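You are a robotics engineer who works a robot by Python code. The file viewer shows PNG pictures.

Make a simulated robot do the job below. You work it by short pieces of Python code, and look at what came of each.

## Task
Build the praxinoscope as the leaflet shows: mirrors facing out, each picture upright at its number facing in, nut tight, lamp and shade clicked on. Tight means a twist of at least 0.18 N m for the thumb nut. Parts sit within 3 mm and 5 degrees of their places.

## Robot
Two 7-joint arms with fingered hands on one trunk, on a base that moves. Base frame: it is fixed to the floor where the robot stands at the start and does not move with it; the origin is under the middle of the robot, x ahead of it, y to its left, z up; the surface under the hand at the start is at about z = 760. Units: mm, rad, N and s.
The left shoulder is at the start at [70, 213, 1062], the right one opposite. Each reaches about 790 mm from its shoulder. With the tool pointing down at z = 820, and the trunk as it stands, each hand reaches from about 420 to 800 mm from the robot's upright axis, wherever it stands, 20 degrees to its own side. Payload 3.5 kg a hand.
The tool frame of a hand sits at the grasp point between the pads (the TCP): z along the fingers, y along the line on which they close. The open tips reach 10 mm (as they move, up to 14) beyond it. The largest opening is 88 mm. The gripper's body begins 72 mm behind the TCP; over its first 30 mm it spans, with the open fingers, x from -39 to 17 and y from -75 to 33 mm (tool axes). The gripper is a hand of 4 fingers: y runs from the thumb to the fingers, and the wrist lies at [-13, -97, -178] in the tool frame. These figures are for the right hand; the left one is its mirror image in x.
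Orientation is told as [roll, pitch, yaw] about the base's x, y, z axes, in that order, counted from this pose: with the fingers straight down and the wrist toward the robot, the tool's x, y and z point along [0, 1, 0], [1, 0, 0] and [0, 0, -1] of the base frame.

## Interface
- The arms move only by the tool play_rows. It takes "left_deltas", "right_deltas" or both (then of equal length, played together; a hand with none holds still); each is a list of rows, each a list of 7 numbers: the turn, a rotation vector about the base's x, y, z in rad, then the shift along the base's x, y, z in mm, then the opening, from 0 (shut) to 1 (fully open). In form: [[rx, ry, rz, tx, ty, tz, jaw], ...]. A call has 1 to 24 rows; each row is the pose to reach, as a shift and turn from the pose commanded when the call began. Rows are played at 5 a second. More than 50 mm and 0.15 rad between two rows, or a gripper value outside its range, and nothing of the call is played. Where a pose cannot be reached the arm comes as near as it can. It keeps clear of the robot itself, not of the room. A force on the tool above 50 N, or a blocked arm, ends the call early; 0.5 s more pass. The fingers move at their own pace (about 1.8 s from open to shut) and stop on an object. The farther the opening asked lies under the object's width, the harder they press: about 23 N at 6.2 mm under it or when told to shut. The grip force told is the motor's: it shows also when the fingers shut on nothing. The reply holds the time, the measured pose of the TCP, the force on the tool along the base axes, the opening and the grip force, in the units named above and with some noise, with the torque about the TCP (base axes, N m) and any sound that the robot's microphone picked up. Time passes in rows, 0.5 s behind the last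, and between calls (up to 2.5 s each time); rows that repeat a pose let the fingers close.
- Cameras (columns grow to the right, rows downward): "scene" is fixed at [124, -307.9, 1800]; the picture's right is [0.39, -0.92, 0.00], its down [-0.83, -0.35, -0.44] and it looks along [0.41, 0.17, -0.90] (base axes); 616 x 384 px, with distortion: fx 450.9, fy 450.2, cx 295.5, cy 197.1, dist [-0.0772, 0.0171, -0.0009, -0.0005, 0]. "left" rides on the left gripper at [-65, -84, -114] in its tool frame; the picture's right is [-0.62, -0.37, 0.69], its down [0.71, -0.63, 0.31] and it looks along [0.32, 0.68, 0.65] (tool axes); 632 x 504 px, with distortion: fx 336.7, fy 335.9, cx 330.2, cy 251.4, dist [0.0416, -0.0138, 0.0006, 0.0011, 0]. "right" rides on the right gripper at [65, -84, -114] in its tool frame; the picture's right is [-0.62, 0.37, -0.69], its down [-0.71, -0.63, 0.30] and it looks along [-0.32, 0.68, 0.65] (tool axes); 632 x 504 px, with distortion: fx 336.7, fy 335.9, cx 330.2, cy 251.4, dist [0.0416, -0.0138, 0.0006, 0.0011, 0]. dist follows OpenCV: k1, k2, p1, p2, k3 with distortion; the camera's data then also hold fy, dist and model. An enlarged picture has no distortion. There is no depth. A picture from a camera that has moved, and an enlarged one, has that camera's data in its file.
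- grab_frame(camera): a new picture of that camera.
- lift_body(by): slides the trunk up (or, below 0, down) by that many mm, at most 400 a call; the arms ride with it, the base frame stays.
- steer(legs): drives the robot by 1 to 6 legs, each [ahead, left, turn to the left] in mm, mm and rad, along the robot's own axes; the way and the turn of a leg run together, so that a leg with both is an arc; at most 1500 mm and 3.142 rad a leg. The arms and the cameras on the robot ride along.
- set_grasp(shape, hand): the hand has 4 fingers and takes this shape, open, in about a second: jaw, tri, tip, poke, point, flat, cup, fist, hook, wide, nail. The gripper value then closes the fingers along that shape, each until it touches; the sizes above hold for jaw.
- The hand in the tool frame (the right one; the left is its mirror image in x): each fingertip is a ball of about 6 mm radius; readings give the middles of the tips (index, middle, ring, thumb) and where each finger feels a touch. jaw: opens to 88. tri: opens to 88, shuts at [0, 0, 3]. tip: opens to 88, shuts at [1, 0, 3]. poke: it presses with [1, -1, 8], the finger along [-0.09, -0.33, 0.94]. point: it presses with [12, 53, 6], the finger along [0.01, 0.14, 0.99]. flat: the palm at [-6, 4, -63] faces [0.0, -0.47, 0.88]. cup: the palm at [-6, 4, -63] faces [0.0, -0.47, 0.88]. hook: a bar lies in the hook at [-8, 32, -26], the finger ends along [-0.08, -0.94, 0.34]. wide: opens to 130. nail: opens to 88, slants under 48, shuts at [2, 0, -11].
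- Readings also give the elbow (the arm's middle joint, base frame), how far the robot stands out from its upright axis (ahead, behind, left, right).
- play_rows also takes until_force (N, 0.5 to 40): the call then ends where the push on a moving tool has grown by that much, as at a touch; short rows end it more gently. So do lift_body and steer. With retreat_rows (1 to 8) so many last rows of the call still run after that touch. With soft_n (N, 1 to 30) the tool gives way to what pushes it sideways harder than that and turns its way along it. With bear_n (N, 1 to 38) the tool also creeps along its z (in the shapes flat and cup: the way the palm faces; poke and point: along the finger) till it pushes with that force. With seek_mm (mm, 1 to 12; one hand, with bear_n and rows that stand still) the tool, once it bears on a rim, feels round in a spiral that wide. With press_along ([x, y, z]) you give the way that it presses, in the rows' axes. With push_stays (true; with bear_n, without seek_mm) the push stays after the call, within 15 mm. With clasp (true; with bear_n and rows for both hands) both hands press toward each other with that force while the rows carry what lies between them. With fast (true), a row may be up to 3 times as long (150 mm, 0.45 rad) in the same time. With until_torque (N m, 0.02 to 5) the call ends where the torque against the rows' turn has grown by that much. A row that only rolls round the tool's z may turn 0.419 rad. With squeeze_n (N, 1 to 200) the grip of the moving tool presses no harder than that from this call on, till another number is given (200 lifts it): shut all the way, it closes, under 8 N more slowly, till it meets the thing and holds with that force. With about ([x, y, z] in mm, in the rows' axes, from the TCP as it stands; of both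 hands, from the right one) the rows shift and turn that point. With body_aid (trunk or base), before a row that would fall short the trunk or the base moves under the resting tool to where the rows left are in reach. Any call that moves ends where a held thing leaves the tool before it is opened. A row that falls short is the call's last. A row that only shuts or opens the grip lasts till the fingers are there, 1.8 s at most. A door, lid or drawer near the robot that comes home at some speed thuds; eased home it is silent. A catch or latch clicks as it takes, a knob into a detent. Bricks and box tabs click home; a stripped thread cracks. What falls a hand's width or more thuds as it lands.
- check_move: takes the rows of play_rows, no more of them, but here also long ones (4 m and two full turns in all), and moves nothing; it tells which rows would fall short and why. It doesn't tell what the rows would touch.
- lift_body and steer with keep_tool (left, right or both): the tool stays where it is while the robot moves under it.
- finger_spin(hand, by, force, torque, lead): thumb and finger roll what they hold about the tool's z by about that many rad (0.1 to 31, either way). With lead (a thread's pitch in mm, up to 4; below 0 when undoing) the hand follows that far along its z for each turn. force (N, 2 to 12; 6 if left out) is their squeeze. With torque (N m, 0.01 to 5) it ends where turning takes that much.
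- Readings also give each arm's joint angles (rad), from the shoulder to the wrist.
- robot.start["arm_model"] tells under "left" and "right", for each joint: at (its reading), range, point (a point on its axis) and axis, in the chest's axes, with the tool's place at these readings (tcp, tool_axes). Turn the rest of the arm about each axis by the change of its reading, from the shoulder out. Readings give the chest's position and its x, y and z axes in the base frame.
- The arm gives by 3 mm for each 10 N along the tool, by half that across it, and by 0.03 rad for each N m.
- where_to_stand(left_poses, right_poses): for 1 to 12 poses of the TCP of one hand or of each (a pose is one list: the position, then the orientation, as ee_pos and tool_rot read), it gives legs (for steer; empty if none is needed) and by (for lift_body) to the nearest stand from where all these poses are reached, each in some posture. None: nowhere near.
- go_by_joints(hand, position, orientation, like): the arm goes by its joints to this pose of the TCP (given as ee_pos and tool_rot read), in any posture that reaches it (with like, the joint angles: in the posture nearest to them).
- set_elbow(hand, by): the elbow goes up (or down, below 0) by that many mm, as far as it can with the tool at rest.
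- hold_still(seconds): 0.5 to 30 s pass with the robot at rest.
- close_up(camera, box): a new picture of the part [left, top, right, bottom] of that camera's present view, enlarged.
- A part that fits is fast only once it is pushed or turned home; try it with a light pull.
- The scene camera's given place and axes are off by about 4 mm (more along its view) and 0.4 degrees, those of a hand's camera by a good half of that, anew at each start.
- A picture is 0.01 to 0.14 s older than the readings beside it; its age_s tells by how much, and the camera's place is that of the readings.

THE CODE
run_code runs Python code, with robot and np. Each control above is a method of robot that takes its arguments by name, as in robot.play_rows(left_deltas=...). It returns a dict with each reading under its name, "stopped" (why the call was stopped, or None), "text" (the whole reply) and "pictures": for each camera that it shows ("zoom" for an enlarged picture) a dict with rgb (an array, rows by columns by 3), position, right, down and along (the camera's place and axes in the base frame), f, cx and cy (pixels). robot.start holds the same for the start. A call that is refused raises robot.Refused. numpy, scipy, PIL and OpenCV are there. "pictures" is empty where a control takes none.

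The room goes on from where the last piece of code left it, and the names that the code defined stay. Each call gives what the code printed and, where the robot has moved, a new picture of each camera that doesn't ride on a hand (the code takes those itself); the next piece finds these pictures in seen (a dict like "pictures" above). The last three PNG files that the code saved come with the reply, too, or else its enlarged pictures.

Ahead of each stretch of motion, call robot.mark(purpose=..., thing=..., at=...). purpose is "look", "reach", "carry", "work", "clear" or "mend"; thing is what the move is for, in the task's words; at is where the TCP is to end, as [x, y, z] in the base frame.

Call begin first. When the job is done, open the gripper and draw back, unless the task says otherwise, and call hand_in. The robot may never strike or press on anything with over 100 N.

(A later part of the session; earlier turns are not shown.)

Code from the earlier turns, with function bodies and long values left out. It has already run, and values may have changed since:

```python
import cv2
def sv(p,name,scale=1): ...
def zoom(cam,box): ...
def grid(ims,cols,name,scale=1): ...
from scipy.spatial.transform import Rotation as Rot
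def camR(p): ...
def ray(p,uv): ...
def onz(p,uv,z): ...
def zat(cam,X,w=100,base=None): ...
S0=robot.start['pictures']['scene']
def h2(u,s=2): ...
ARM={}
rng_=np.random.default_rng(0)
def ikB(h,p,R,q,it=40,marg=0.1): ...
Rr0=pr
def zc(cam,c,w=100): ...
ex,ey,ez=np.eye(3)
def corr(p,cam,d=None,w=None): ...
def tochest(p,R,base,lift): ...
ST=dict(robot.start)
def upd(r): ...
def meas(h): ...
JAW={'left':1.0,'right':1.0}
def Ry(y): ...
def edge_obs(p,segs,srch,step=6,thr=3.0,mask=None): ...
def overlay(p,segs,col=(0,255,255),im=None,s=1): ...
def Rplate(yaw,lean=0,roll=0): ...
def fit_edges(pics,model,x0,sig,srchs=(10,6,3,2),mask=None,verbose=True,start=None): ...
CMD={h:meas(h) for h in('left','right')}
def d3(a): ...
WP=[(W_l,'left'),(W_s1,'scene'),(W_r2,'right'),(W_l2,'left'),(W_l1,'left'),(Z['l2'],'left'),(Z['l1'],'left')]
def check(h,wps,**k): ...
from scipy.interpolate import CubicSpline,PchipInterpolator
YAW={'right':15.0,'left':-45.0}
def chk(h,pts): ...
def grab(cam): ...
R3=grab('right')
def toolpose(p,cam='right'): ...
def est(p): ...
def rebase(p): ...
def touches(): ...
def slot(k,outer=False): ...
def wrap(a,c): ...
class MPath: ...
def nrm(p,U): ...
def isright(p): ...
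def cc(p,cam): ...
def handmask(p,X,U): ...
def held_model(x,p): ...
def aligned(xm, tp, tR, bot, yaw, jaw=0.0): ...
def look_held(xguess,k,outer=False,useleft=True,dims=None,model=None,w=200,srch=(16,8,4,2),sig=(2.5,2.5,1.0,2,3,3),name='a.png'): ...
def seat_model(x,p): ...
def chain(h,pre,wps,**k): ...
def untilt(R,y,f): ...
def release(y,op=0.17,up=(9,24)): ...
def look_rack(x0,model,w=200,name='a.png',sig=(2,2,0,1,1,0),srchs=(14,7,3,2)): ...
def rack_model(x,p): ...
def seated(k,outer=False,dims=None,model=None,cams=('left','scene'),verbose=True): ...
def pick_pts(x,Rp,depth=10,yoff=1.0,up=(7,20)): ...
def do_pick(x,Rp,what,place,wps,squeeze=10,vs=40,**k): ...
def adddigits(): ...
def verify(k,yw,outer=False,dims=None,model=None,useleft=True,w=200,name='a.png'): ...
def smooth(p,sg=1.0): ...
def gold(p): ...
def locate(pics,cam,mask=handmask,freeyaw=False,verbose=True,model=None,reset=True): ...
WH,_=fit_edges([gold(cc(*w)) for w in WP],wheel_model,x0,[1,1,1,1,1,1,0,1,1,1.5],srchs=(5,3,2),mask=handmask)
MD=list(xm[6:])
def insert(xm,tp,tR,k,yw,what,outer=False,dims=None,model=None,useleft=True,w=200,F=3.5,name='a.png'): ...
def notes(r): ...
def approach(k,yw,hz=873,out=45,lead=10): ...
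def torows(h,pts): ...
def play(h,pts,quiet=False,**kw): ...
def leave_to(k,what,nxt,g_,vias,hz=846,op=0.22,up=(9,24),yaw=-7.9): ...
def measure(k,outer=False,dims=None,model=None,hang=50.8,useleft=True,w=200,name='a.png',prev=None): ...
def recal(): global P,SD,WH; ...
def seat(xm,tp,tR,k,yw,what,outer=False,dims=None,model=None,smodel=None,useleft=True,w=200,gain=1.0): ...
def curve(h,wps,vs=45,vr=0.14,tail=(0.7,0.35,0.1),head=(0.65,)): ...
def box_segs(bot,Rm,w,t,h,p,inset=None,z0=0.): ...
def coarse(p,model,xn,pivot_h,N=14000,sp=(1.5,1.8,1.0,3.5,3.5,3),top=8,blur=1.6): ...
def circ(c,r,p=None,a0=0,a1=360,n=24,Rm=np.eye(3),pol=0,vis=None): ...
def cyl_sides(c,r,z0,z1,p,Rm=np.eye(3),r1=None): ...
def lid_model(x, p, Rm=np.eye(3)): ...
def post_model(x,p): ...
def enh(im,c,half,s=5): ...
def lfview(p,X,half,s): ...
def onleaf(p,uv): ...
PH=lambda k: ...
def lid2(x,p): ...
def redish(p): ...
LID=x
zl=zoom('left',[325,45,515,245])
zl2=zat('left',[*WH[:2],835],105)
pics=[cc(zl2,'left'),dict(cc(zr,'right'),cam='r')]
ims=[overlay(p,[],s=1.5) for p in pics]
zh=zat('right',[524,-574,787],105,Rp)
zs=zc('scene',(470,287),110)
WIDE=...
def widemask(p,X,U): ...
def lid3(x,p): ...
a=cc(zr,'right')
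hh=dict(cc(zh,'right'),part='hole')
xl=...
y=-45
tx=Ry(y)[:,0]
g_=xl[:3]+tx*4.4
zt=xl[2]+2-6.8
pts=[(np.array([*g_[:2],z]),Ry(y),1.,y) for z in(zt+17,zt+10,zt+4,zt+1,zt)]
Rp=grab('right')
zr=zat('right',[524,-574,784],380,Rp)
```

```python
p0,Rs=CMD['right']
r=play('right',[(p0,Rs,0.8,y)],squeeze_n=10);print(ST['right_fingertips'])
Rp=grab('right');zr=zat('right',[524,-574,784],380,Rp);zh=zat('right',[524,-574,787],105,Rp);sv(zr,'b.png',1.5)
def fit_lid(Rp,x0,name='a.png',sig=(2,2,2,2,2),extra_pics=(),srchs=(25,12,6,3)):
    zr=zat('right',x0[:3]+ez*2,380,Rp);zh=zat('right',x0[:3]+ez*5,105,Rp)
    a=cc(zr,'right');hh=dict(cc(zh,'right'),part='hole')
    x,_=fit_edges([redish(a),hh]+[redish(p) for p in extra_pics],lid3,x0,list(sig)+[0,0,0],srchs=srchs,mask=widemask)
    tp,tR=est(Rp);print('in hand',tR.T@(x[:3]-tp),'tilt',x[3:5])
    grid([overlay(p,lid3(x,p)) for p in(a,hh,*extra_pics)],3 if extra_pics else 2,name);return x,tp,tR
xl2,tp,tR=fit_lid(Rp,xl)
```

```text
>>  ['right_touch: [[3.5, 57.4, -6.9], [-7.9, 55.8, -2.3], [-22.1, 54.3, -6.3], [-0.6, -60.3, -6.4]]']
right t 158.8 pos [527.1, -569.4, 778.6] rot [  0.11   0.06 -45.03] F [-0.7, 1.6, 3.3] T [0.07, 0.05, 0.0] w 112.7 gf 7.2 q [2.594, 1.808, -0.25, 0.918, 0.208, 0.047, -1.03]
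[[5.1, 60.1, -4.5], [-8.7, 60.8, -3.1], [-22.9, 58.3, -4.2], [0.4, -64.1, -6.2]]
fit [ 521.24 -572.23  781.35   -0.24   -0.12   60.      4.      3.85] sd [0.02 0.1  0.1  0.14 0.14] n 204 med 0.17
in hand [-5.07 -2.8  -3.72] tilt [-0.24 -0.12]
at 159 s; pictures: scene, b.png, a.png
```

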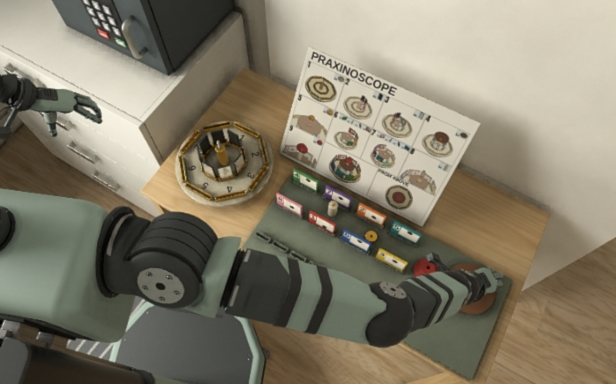

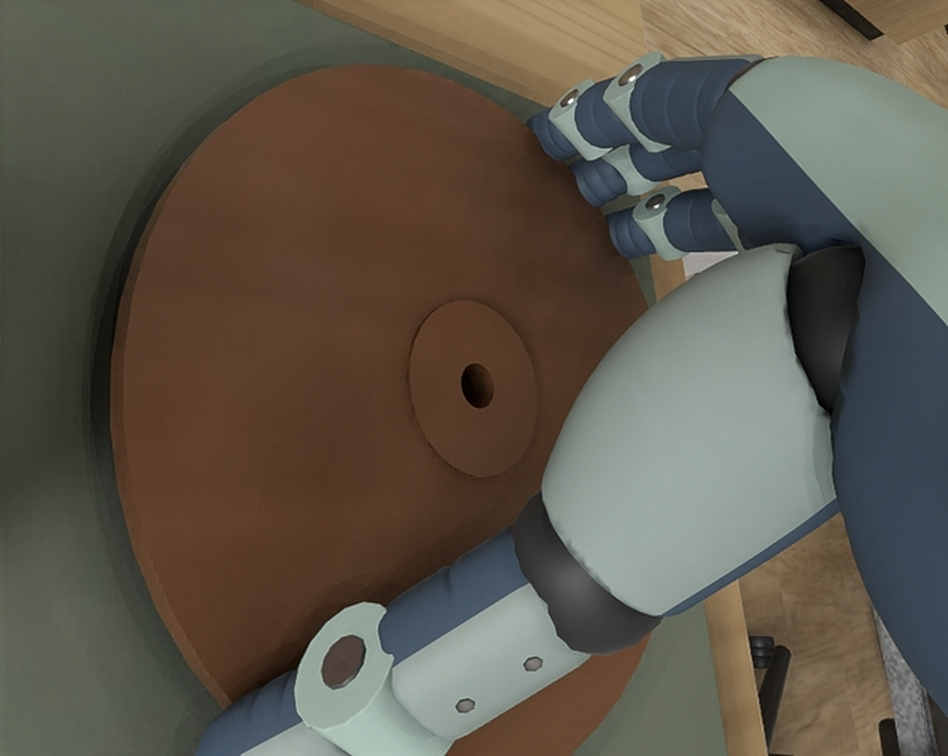

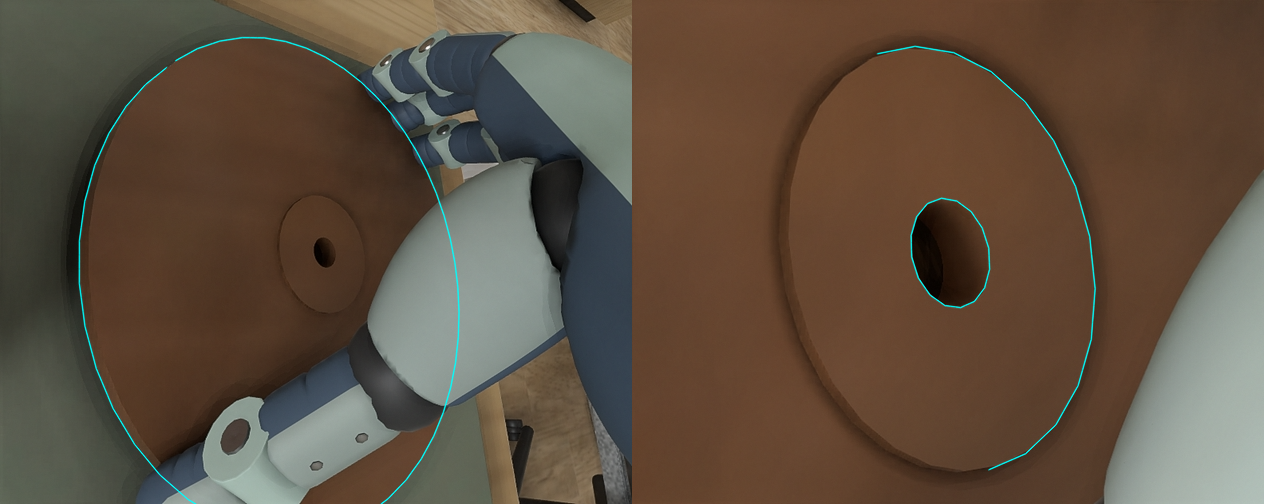

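```python
robot.mark(purpose='carry',thing='lid to the spindle',at=[595.,97.,864.])
r=play('right',[(p0+[0,0,d],Rs,0.8,y) for d in(4,10,20,32)]);print(ST['right_fingertips'])
Rp=grab('right');tp,tR=est(Rp)
x0=xl2.copy();x0[:3]=tp+tR@[-5,-2.8,-3.7]
xl3,tp,tR=fit_lid(Rp,x0,sig=(2,2,2,3,3))
```

```text
>> stopped in row 4 (right hand): the held thing left the tool; the commanded pose is no []
right t 160.2 pos [526.4, -573.5, 799.6] rot [  0.06  -0.34 -45.03] F [0.7, 0.8, 0.4] T [0.02, 0.01, -0.02] w 105.2 gf 0.1 q [2.243, 1.67, -0.11, 1.031, 0.115, 0.045, -0.81]
[[4.7, 58.2, -3.1], [-8.9, 57.8, -0.5], [-23.2, 58.2, -4.5], [-0.2, -57.3, -2.8]]
fit [ 518.62 -574.03  803.6    -1.65   -1.28   60.      4.      3.85] sd [0.22 0.65 0.94 1.27 1.48] n 27 med 0.13
in hand [-5.3  -4.42 -3.73] tilt [-1.65 -1.28]
at 160 s; pictures: scene, a.png
```

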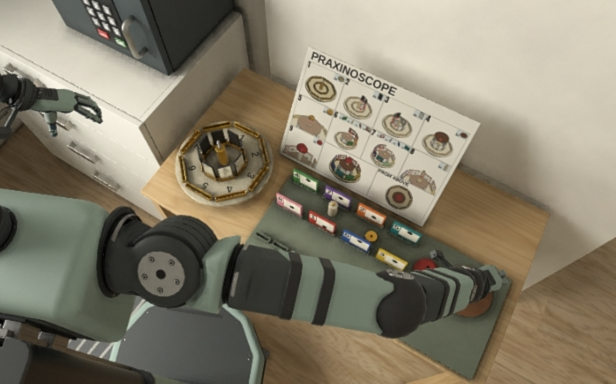

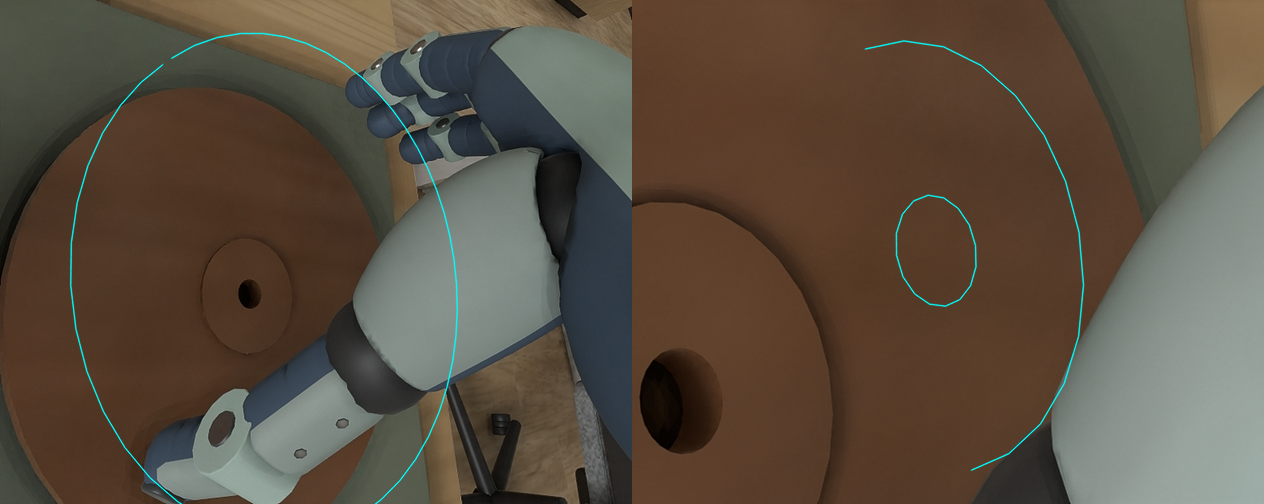

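```python
print(r['text'][-600:])
xl4,tp,tR=fit_lid(Rp,xl2,sig=(3,3,2,3,3));print(xl4[:3]-xl2[:3])
sv(Rp,'b.png',1.8)
zl=zat('left',tp+[0,0,30],105);zs=zat('scene',tp+[0,0,10],100,S0)
grid([zl['rgb'],zs['rgb']],2,'c.png',1.4)
```

```text
-3.1], [-8.9, 57.8, -0.5], [-23.2, 58.2, -4.5], [-0.2, -57.3, -2.8]]
right_joint angles: [2.243, 1.67, -0.11, 1.031, 0.115, 0.045, -0.81]
right_elbow: [301.2, -374.5, 1194.5]
right joints allow a turn about the tool's z of: [0.698, -0.698]
trunk travel left (down, up): [-802.0, 38.0]
robot x, y, heading: [111.7, 99.0, 0.263]
stands out: [454.0, 265.0, 469.0, 830.0]
chest position: [108.7, 96.7, 1237.1]
chest axes: [[0.9656, 0.2601, -0.0011], [-0.2601, 0.9656, 0.0019], [0.0015, -0.0015, 1.0]]
stopped in row 4 (right hand): the held thing left the tool; the commanded pose is now the measured one
fit [ 516.64 -564.94  784.6   -13.91    4.86   60.      4.      3.85] sd [0.18 0.33 0.44 0.77 0.59] n 49 med 0.3
in hand [ -0.33 -12.33  15.25] tilt [-13.91   4.86]
[-4.61  7.3   3.25]
at 160 s; pictures: a.png, b.png, c.png
```

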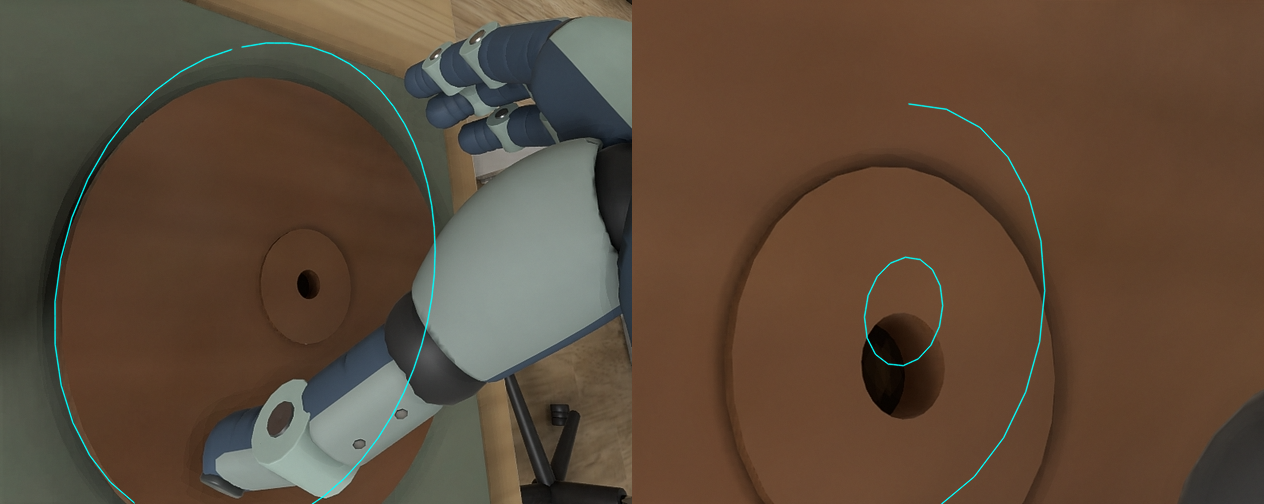

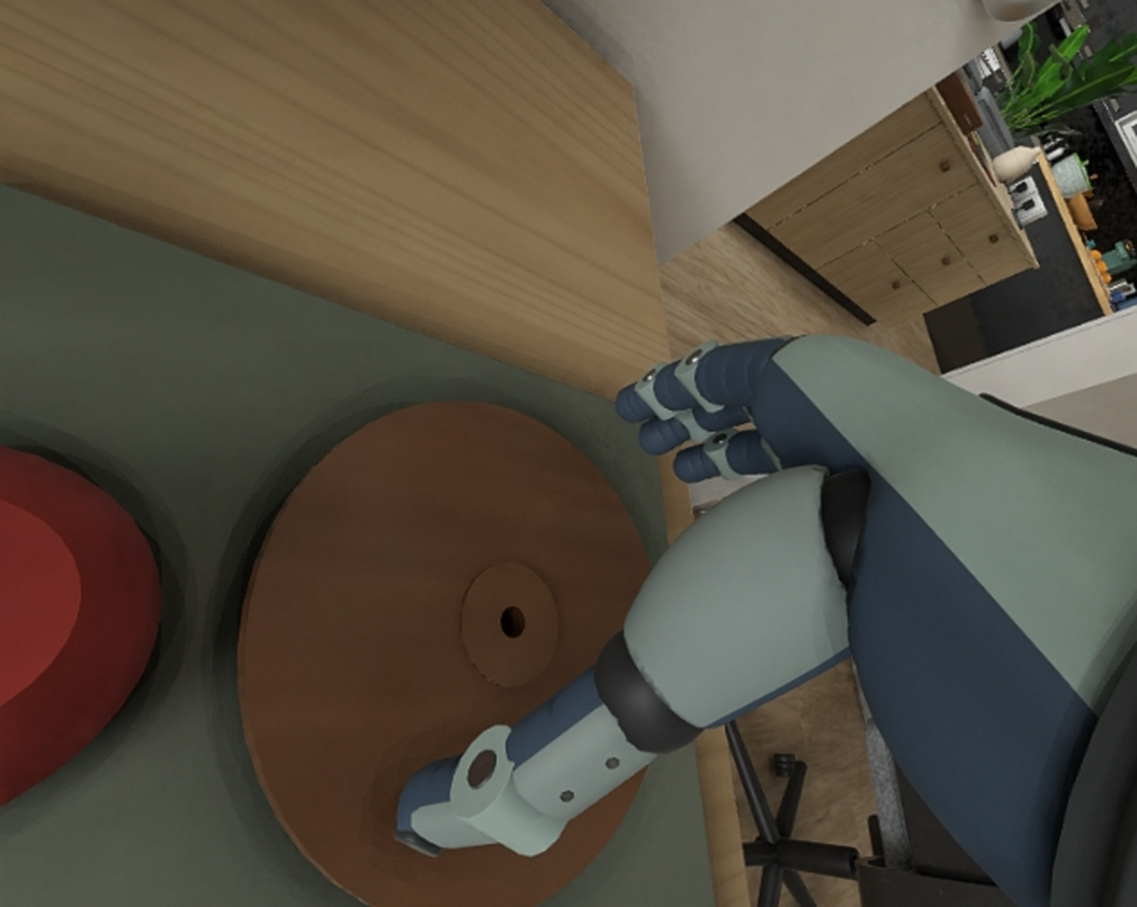

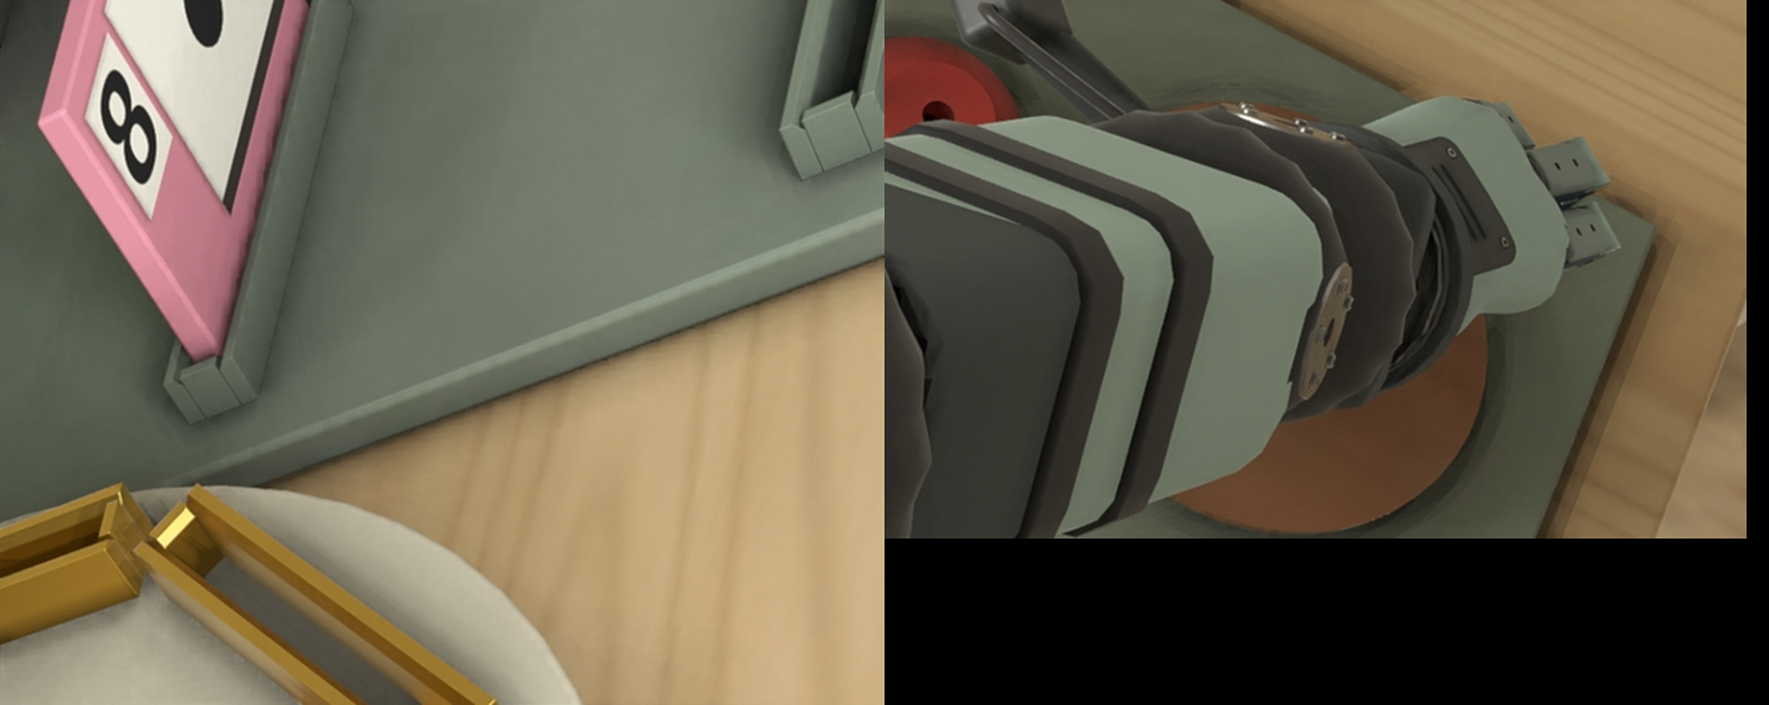

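```python
a=cc(Rp,'right');hc=onz(a,h2((513,621),1.8),786.3);print(hc)
xl4,tp,tR=fit_lid(Rp,np.r_[hc-5*ez,0,0,xl2[5:]],sig=(2,2,2,2,2));print(xl4[:3]-xl2[:3])
def ontoolx(p,uv,x):
    q=corr(p,'right');tp,tR=toolpose(p);o=tR.T@(q['position']-tp);v=tR.T@ray(q,uv)[0];return o+v*(x-o[0])/v[0]
print('105:',[ontoolx(Rp,h2(u,1.8),x) for u,x in[((649,376),11.5),((694,357),12.5),((482,768),8.5)]],ST['right_fingertips'])
print('113:',[ontoolx(zr,h2(u,1.5),x) for u,x in[((571,98),11.5),((630,74),12.5),((343,661),8.5)]])
print('88 :',[ontoolx(Rr0,h2((u[0]-821,u[1]),1.3),x) for u,x in[((1272,293),11.5),((1302,279),12.5),((1172,508),8.5)]])
print('26 :',[ontoolx(R3,h2(u,1.6),x) for u,x in[((521,397),13.5),((578,353),14.5),((469,554),8.5)]])
```

```text
[ 512.01 -566.92  786.3 ]
fit [ 511.72 -567.62  780.44   -0.3    -0.     60.      4.      3.85] sd [0.02 0.09 0.11 0.17 0.17] n 200 med 0.19
in hand [ -5.71 -13.92  19.39] tilt [-0.3 -0. ]
[-9.52  4.61 -0.91]
105: [array([ 11.5 ,  54.29, -16.45]), array([ 12.5 ,  48.94, -34.85]), array([  8.5 , -57.04, -26.06])] [[4.7, 58.2, -3.1], [-8.9, 57.8, -0.5], [-23.2, 58.2, -4.5], [-0.2, -57.3, -2.8]]
113: [array([ 11.5 ,  58.6 , -18.45]), array([ 12.5 ,  52.54, -36.04]), array([  8.5 , -57.26, -29.53])]
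88 : [array([ 11.5 ,  41.79, -12.64]), array([ 12.5 ,  38.9 , -29.29]), array([  8.5 , -46.26, -17.95])]
26 : [array([13.5 , 23.02, -9.32]), array([ 14.5 ,  32.16, -28.24]), array([  8.5 , -29.57, -17.43])]
at 160 s; pictures: a.png
```

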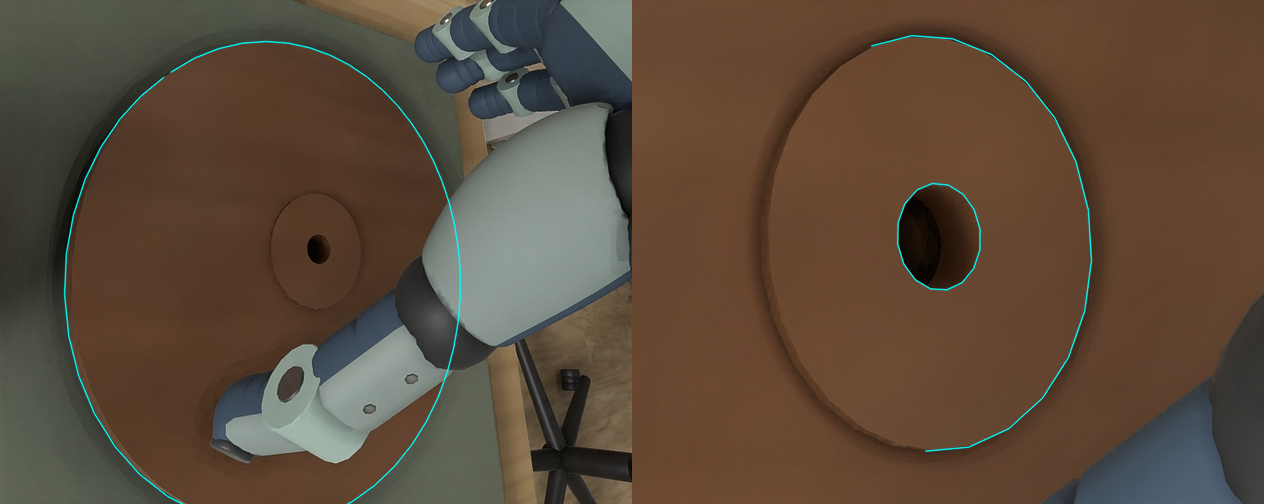

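```python
rebase(Rp);JAW['right']=0.8
Rg=Ry(y)@Rot.from_euler('x',-1.0,degrees=True).as_matrix()
g_=xl4[:3]+tx*4.4;zt=769.3;p0=CMD['right'][0]
robot.mark(purpose='mend',thing='lid',at=[float(g_[0]),float(g_[1]),zt])
pts=[(np.array([*(p0[:2]*.5+g_[:2]*.5),799]),Rg,1.,y),(np.array([*g_[:2],797]),Rg,1.,y),(np.array([*g_[:2],794]),Rg,1.,y),(np.array([*g_[:2],790]),Rg,1.,y),(np.array([*g_[:2],786]),Rg,1.,y)]
r=play('right',pts);print(ST['right_fingertips'])
Rp=grab('right');xl5,tp,tR=fit_lid(Rp,xl4,sig=(2,2,2,0,0))
if ST['right_grip_width']>127:
    rebase(Rp);g_=xl5[:3]+tx*4.4;zt=xl5[2]-11.3
    r=play('right',[(np.array([*g_[:2],z]),Rg,1.,y) for z in(zt+11,zt+6,zt+2,zt)],until_force=4)
    Rp=grab('right');xl5,tp,tR=fit_lid(Rp,xl5,sig=(2,2,2,0,0))
```

```text
right t 162.2 pos [515.8, -562.1, 788.1] rot [ -0.52  -1.2  -44.86] F [0.4, 0.9, 0.3] T [-0.02, 0.0, -0.02] w 129.3 gf 0.1 q [2.164, 1.677, -0.091, 1.096, 0.054, 0.117, -0.791]
[[4.9, 69.1, -11.6], [-8.5, 71.4, -10.8], [-23.0, 70.4, -14.6], [0.2, -69.7, -12.8]]
fit [ 512.75 -567.91  780.04   -0.3    -0.     60.      4.      3.85] sd [0.03 0.08 0.08] n 170 med 0.18
in hand [-4.73  1.51  6.54] tilt [-0.3 -0. ]
right t 163.4 pos [515.2, -563.5, 770.7] rot [ -0.06  -1.2  -45.03] F [-0.8, 0.2, -0.1] T [0.03, 0.02, -0.01] w 129.3 gf 0.0 q [2.438, 1.794, -0.194, 1.009, 0.12, 0.101, -0.965]
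fit [ 512.97 -565.57  783.16   -0.3    -0.     60.      4.      3.85] sd [0.05 0.09 0.1 ] n 95 med 0.3
in hand [ -3.46  -0.65 -12.85] tilt [-0.3 -0. ]
at 163 s; pictures: scene, a.png
```

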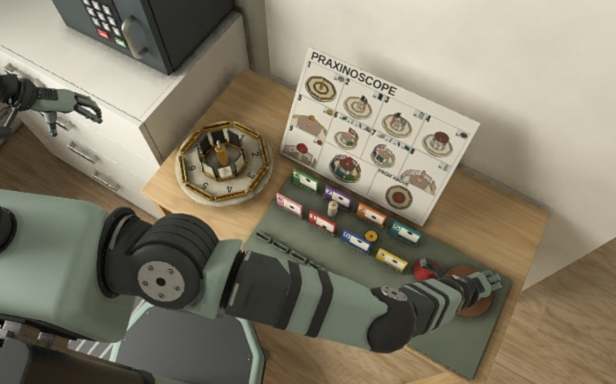

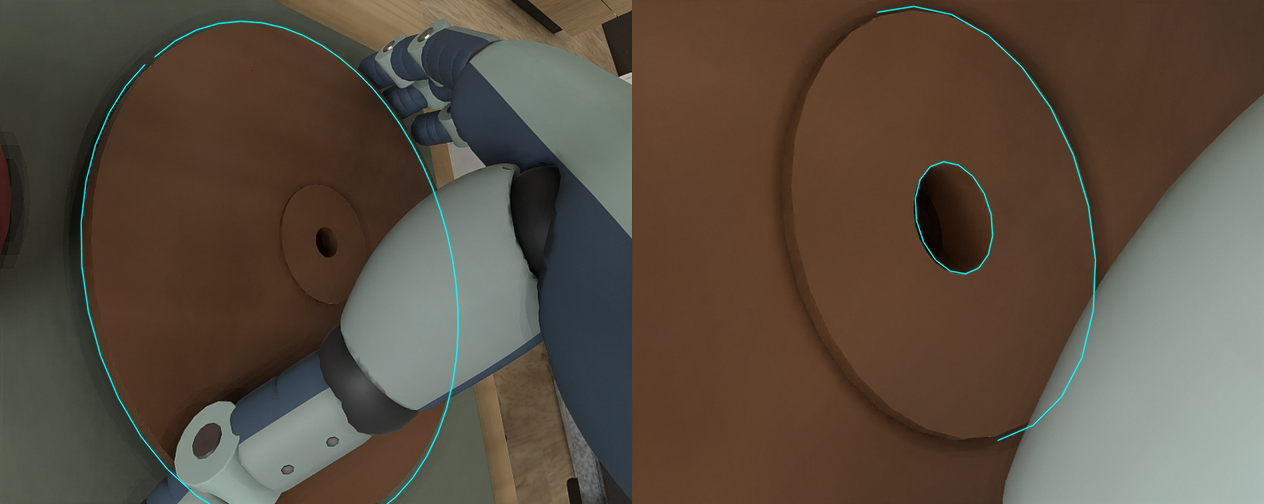

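```python
p0,Rs=CMD['right']
r=play('right',[(p0-[0,0,.7],Rs,0.82,y)],squeeze_n=6);print(ST['right_fingertips'])
Rp=grab('right');x0=xl4.copy();x0[:2]=xl5[:2];xl6,tp,tR=fit_lid(Rp,x0,sig=(2,2,1.5,2,2))
```

```text
>>  ['right_touch: [[4.0, 58.3, -16.2], -, [-22.5, 55.4, -16.0], [-1.1, -59.1, -12.3]]']
right t 164.3 pos [516.1, -564.4, 771.0] rot [  0.    -1.15 -44.86] F [0.3, -0.7, 2.9] T [0.03, 0.04, 0.04] w 120.3 gf 4.9 q [2.449, 1.798, -0.197, 1.002, 0.126, 0.098, -0.972]
[[4.5, 64.7, -7.3], [-8.9, 61.3, -3.8], [-23.4, 62.0, -5.9], [-0.2, -68.6, -10.7]]
fit [ 511.6  -568.45  780.61   -4.15   -2.37   60.      4.      3.85] sd [0.37 0.43 0.9  0.65 0.37] n 73 med 0.26
in hand [-4.52  0.33 -9.15] tilt [-4.15 -2.37]
at 164 s; pictures: scene, a.png
```

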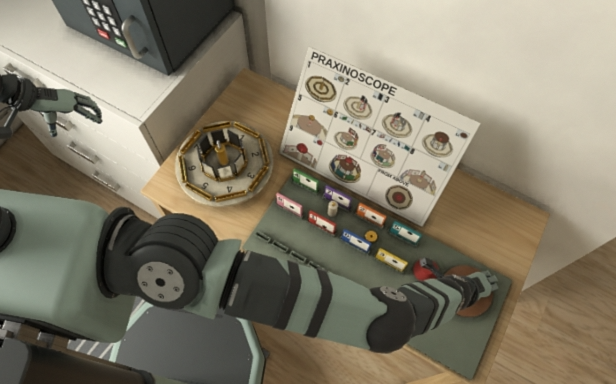

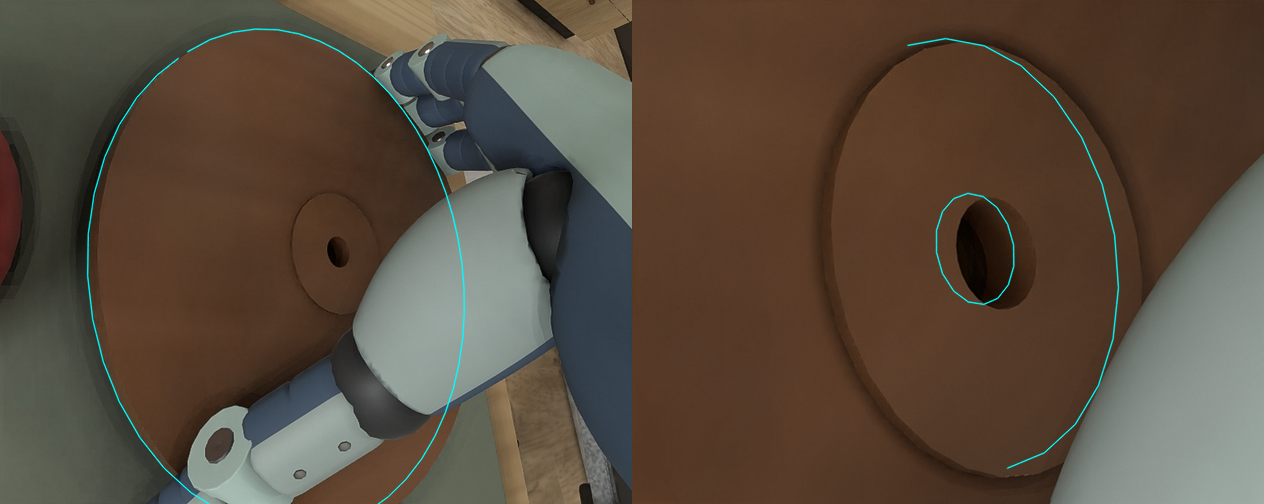

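```python
robot.mark(purpose='carry',thing='lid to the spindle',at=[595.,97.,858.])
p0,Rs=CMD['right']
r=play('right',[(p0+[0,0,d],Rs,0.82,y) for d in(2,5,9,13,16)]);print(ST['right_fingertips'])
WIDE=MPath(nrm(zat('right',xl4[:3]+ez*2,380,Rp),[(130,520),(185,440),(220,400),(325,355),(350,300),(380,240),(445,190),(415,160),(385,105),(365,70),(400,30),(900,0),(900,900),(130,900)]))
def fit_lid(Rp,x0,name='a.png',extra_pics=(),N=6000):
    zr=zat('right',x0[:3]+ez*2,400,Rp);zh=zat('right',x0[:3]+ez*5,130,Rp)
    a=cc(zr,'right');hh=dict(cc(zh,'right'),part='hole');ar=redish(a)
    # hole by its dark blob, then search depth and tilt on the rim
    im=cv2.GaussianBlur(hh['rgb'][...,0].astype(np.float32),(0,0),6);j,i=np.unravel_index(im[100:400,150:480].argmin(),(300,330));u=np.array([i+150+18,j+100-3.])
    hm=lambda x,p:circ(x[:3],3.85,p,n=16,pol=1,Rm=Rplate(0,*x0[3:5]))
    best=None
    for du in[(0,0),(8,0),(-8,0),(0,8),(0,-8)]:
        h,_=fit_edges([hh],hm,onz(hh,u+du,x0[2]+5),[1.5,1.5,0],srchs=(14,6,3),verbose=False);sc=sum(q[4] for q in edge_obs(hh,hm(h,hh),1.5,thr=1.5))
        if best is None or sc>best[0]: best=(sc,h)
    h=best[1];v=(h-hh['position'])/np.linalg.norm(h-hh['position']);best=None
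    for dd in(-3,0,3):
      for tl in[(0,0),(3,0),(-3,0),(0,3),(0,-3)]:
        t2=x0[3:5]+tl;xs=np.r_[h+v*dd-Rplate(0,*t2)[:,2]*5,t2,x0[5:]]
        x,_=fit_edges([ar,hh],lid3,xs,[2,2,2,3,3,0,0,0],srchs=(12,5),mask=widemask,verbose=False)
        sc=sum(q[4] for p in(ar,hh) for q in edge_obs(p,lid3(x,p),1.5,mask=widemask))
        if best is None or sc>best[0]: best=(sc,x)
    x,_=fit_edges([ar,hh]+[redish(p) for p in extra_pics],lid3,best[1],[2,2,2,3,3,0,0,0],srchs=(6,3,2),mask=widemask)
    tp,tR=est(Rp);print('score',round(best[0]),'in hand',tR.T@(x[:3]-tp),'tilt',x[3:5])
    grid([overlay(p,lid3(x,p)) for p in(a,hh,*extra_pics)],3 if extra_pics else 2,name);return x,tp,tR
Rp=grab('right');tp,tR=est(Rp);x0=xl4.copy();x0[:3]=tp+tR@[-4.5,0,-10.5];x0[3:5]=0
xl7,tp,tR=fit_lid(Rp,x0)
```

```text
>> stopped in row 5 (right hand): the held thing left the tool; the commanded pose is no []
right t 166.0 pos [517.2, -563.6, 785.9] rot [  0.    -1.09 -44.98] F [1.0, 0.6, 0.6] T [-0.01, 0.02, 0.01] w 106.2 gf 0.1 q [2.243, 1.707, -0.122, 1.073, 0.072, 0.105, -0.833]
[[4.8, 58.9, -3.5], [-8.5, 59.2, -1.7], [-23.0, 60.0, -4.7], [0.1, -59.3, -3.7]]
fit [ 505.61 -563.25  780.6    -3.94   -1.51   60.      4.      3.85] sd [0.03 0.13 0.14 0.19 0.21] n 131 med 0.1
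score 75 in hand [-7.54 -8.48  3.27] tilt [-3.94 -1.51]
at 166 s; pictures: scene, a.png
```

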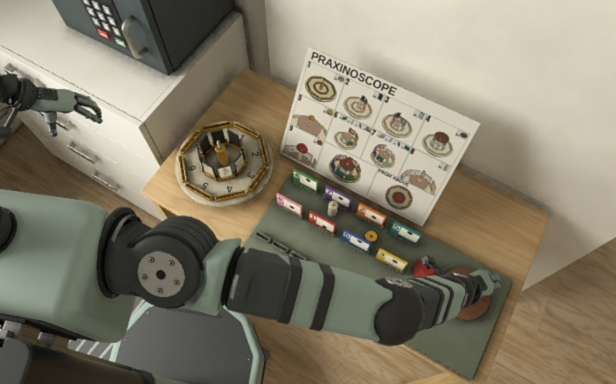

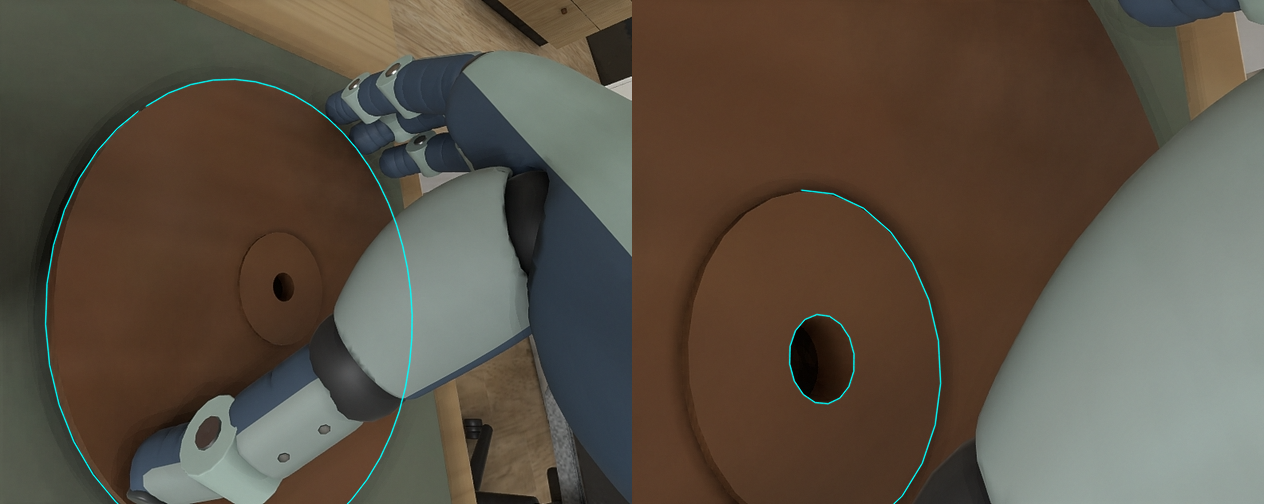

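```python
def Rside(psi,gam,roll=0):
    c,s_=np.cos(np.radians(gam)),np.sin(np.radians(gam));h=d3(psi)
    z=c*h-s_*ez;y_=-s_*h-c*ez;return np.c_[np.cross(y_,z),y_,z]@Rot.from_euler('z',roll,degrees=True).as_matrix()
BASE=(110,99,15.05);LIFT=176
def marginsR(items,h='right',n=40,base=None,lift=None):
    base=base or BASE;lift=LIFT if lift is None else lift;m=ARM[h]
    T=[tochest(p,R,base,lift) for p,R in items];pc=np.array([t[0] for t in T]);Rc=np.array([t[1] for t in T])
    q0=np.array([1.4,0.7,0.2,1.5,0,0,0])+rng_.normal(size=(len(items)*n,7))*np.array([.7,.6,1.,.3,.6,.7,2.0])
    q,e=ikB(h,np.repeat(pc,n,0),np.repeat(Rc,n,0),q0,marg=0.02)
    lo=m['rng'][:,0].copy();lo[3]=0.2
    mg=np.minimum(q-lo,m['rng'][:,1]-q).min(1);mg[e>3e-3]=0;mg=mg.reshape(-1,n);q=q.reshape(-1,n,7)
    return mg.max(1),q[np.arange(len(items)),mg.argmax(1)]
Lc=np.array([510,-566,783.])
for psi in range(-90,121,15):
    it=[(Lc-d3(psi)*54+ez*dz,Rside(psi,g_)) for g_,dz in((35,0),(10,17),(-3,70))]+[(np.array([*WH[:2],890])-d3(psi)*54,Rside(psi,-3))]
    mg,q=marginsR(it);print(psi,mg,q[0],q[2],q[3])
```

```text
-90 [0.97 1.04 0.87 0.  ] [ 1.51  0.82 -0.48  1.17 -0.26 -0.19 -2.  ] [ 1.47  0.57 -0.29  1.39  0.6   0.15 -1.79] [ 1.58 -0.38  0.66  0.9   1.45 -0.41 -1.76]
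-75 [0.78 0.99 0.92 0.  ] [ 1.29  0.63 -0.85  1.24 -0.68  0.15 -1.91] [ 1.49  0.64 -0.31  1.58  0.54  0.56 -1.91] [ 1.59 -0.38  0.72  1.05  1.45 -0.22 -1.82]
-60 [0.68 0.93 0.84 0.  ] [ 1.23  0.66 -0.88  1.28 -0.79  0.32 -2.2 ] [ 1.29  0.48 -0.55  1.67  0.33  0.85 -1.76] [ 0.81 -0.29  1.98  0.67  0.32  1.99  2.52]
-45 [0.68 0.86 0.85 0.  ] [2.02 1.89 0.42 1.31 0.58 0.13 2.12] [ 1.06  0.46 -0.65  1.65  0.29  1.16 -1.68] [ 1.61 -0.38  0.75  1.42  1.45  0.12 -1.86]
-30 [0.81 0.84 0.63 0.  ] [ 1.36  1.69  0.57  1.28  0.12 -0.12  2.19] [ 1.69  1.93  0.12  1.47 -0.69  0.3   1.85] [-0.08 -0.38  2.41  1.57 -1.45  0.25 -0.19]
-15 [0.91 0.76 0.6  0.06] [ 1.47  1.62  0.23  1.12 -0.15 -0.31  2.09] [ 1.86  1.91 -0.19  1.17 -0.86 -0.04  1.91] [-0.18 -0.34  2.4   1.76 -1.38  0.31 -0.41]
0 [0.68 0.55 0.49 0.2 ] [ 2.21  1.74 -0.3   0.88  0.01 -0.55  1.65] [ 2.2   2.07 -0.21  0.72 -0.78 -0.64  1.8 ] [1.09 0.45 1.06 2.07 0.02 1.81 2.21]
15 [0.17 0.   0.   0.35] [ 0.08  0.91 -1.31  0.37  0.08  1.3  -1.65] [-0.16  1.06 -0.4   0.09 -0.03  1.46 -2.12] [ 1.52  0.05  0.19  2.16 -0.88  1.64  2.07]
30 [0.   0.   0.   0.33] [ 0.12  1.16  1.81  0.09  0.05 -1.16  1.14] [ 2.76  2.55 -0.68  0.05 -1.45 -1.32 -2.98] [ 0.82  0.85  1.02  2.19 -1.13  0.89  0.68]
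45 [0.   0.   0.   0.36] [ 0.21  0.98 -1.46  0.45  0.03  1.52 -2.04] [-0.27  1.15  2.55  0.11  0.06 -1.56  0.83] [ 1.42  0.78  0.33  2.15 -0.99  0.65  1.13]
60 [0.   0.   0.   0.49] [ 0.19  0.93 -1.54  0.45  0.    1.57 -2.36] [ 2.95  2.31  1.84  0.46 -0.79 -1.78 -2.98] [ 1.64  0.67  0.03  2.02 -0.97  0.34  1.31]
75 [0.   0.   0.   0.65] [ 0.18  1.19  1.56  0.05 -0.   -1.37  0.57] [ 0.21  1.22  1.67  0.05 -0.03 -1.98  0.44] [ 1.66  0.92  0.29  1.86 -0.55 -0.11  1.23]
90 [0.   0.   0.   0.88] [ 0.22  1.39  1.48  0.45 -0.01 -1.21  0.42] [ 0.34  1.27  1.58  0.1  -0.   -1.88  0.23] [ 0.88  1.13  1.69  1.64  0.45 -0.47  0.73]
105 [0.   0.   0.   1.15] [ 0.14  1.22  1.47  0.12 -0.01 -1.38  0.24] [ 2.95  1.67 -1.52  0.45 -0.16 -1.78  0.48] [ 1.32  0.94  1.1   1.36  0.32 -0.83  0.71]
120 [0.   0.   0.   0.83] [ 0.3   1.38  1.35  0.45 -0.03 -1.26  0.08] [ 0.42  1.41  1.41  0.49 -0.03 -1.79  0.18] [ 1.41  0.68  0.85  1.03  0.2  -1.18  0.68]
at 166 s; pictures: none, as the robot has not moved
```

```python
def curve2(start,wps,vs=45,vr=0.14,tail=(0.7,0.35,0.1),head=(0.65,)):
    # rows through (p,psi,gam,jaw)
    A=np.array([[*w[0],w[1],w[2],w[3]] for w in [start]+list(wps)],float)
    def ln(B): return np.maximum(np.linalg.norm(np.diff(B[:,:3],axis=0),axis=1)/vs,np.radians(np.linalg.norm(np.diff(B[:,3:5],axis=0),axis=1))/vr)
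    t=np.r_[0,np.cumsum(np.maximum(ln(A),1e-3))];B=PchipInterpolator(t,A)(np.linspace(0,t[-1],400));s=np.r_[0,np.cumsum(ln(B)+1e-9)]
    v=np.r_[head,np.ones(max(0,int(np.ceil(s[-1]-sum(tail)-sum(head))))),tail];ss=np.cumsum(v)/v.sum()*s[-1]
    Q=np.array([np.interp(ss,s,B[:,i]) for i in range(6)]).T
    return [(q[:3],Rside(q[3],q[4]),float(np.clip(q[5],0,1)),q[3]-180) for q in Q]
rebase(Rp);JAW['right']=0.82;p0,Rs=CMD['right']
robot.mark(purpose='mend',thing='lid',at=[440.,-530.,805.])
r=play('right',[(p0+[0,0,5],Rs,0.84,y),(p0+[-1,1,18],Ry(y),0.84,y),(p0+[-3,2,34],Ry(y),0.84,y)])
r=upd(robot.set_grasp(shape='tri',hand='right'));JAW['right']=1.0;print(ST['right_fingertips'])
Rp=grab('right');x0=xl7.copy();x0[3:5]=0
def widemask0(p,X,U):
    if not isright(p): return np.zeros(len(U),bool)
    c=(X-p['position'])@camR(p).T;return WIDE.contains_points(c[:,:2]/c[:,2:])
xl8,tp,tR=fit_lid(Rp,x0)
```

```text
right t 167.3 pos [514.3, -563.0, 820.1] rot [  0.06  -0.06 -45.09] F [-0.5, 0.1, -0.7] T [0.02, -0.04, 0.0] w 109.8 gf 0.0 q [2.098, 1.342, -0.585, 1.189, -0.257, 0.131, -0.26]
[[7.7, 50.2, 2.4], [-6.6, 50.2, 3.5], [-21.3, -5.9, -42.5], [0.8, -49.6, 1.5]]
fit [ 505.44 -562.62  781.34   -0.47    0.01   60.      4.      3.85] sd [0.03 0.14 0.19 0.26 0.24] n 138 med 0.12
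score 125 in hand [-6.74 -5.19 38.14] tilt [-0.47  0.01]
at 168 s; pictures: scene, a.png
```

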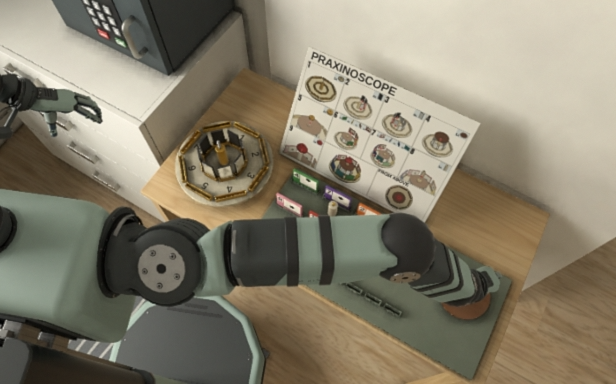

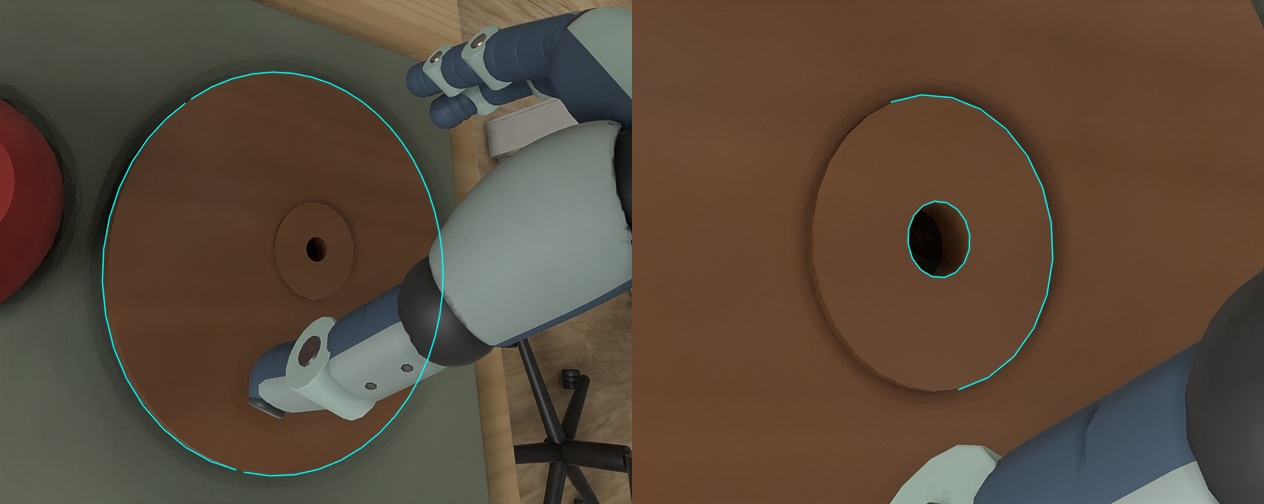

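```python
rebase(Rp);psi=-28;gam=21;hd=d3(psi);op=0.5
def tcp_for_tip(tip,psi,gam,ty=27.8,tz=3): return np.array(tip)-Rside(psi,gam)@np.array([0,ty,tz])
tip0=np.array([*(xl8[:3]-hd*76)[:2],769+6+7]);T0=tcp_for_tip(tip0,psi,gam);print(T0)
p0=CMD['right'][0]
ptsA=curve2((p0,135,90,1.0),[([495,-545,842],90,88,0.8),([460,-530,850],20,65,0.55),(T0+[-4,2,14],psi,gam+6,op),(T0,psi,gam,op)],vr=0.146)
print(len(ptsA),chk('right',ptsA))
Tg=tcp_for_tip([*(xl8[:3]-hd*50)[:2],775],psi,gam)
for pe in(75,90):
    Te=np.array([*WH[:2],912])-d3(pe)*52
    ptsB=curve2((Tg,psi,gam,0),[(Tg+[0,0,30],psi,8,0),([450,-490,870],-15,0,0),([470,-300,900],25,-2,0),([550,-60,915],pe-10,-2,0),(Te,pe,-2,0),(Te-[0,0,30],pe,-2,0)])
    allp=ptsA[::3]+[ptsA[-1]]+ptsB[::2]+[ptsB[-1]];print(len(allp))
    print(pe,chk('right',allp))
```

```text
[ 444.65 -530.31  809.03]
25 every row is in reach
21
75 every row is in reach
22
90 every row is in reach
at 171 s; pictures: scene
```

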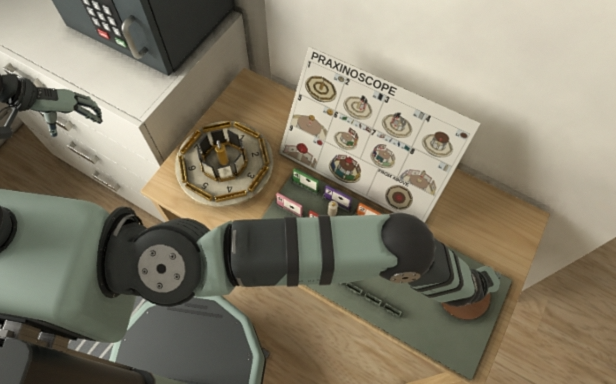

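```python
ptsA=curve2((p0,135,90,1.0),[([495,-545,842],90,88,0.8),([460,-530,850],20,65,0.55),(T0+[-4,2,14],psi,gam+6,op),(T0,psi,gam,op)],vr=0.149,tail=(0.6,0.2),head=(0.7,));print(len(ptsA))
robot.mark(purpose='reach',thing='lid (rim)',at=list(map(float,Tg)))
r=play('right',ptsA);print(ST['right_fingertips'])
Rp=grab('right');sv(Rp,'b.png',1.8);tp,tR=est(Rp);print(tp,[tp+tR@f for f in ST['right_fingertips']])
sv(zat('scene',tp,100,S0),'c.png',1.6)
```

```text
24
  >>  ['right_touch: [-, [-7.0, 45.7, -5.4], -, -]']
right t 175.8 pos [443.2, -530.5, 807.3] rot [ -0.29  69.04 151.78] F [0.8, -0.2, 0.5] T [0.01, 0.02, 0.01] w 44.5 gf 0.0 q [2.136, 2.443, 0.855, 1.456, 0.625, 0.241, 1.236]
[[7.0, 28.0, 3.3], [-8.3, 29.0, 2.4], [-21.4, -6.3, -47.7], [0.0, -29.1, 2.0]]
[ 445.19 -532.29  808.29] [array([ 435.79, -535.23,  780.96]), array([ 441.93, -521.17,  780.34]), array([ 417.94, -493.48,  831.19]), array([ 456.01, -538.05,  834.76])]
at 176 s; pictures: scene, b.png, c.png
```

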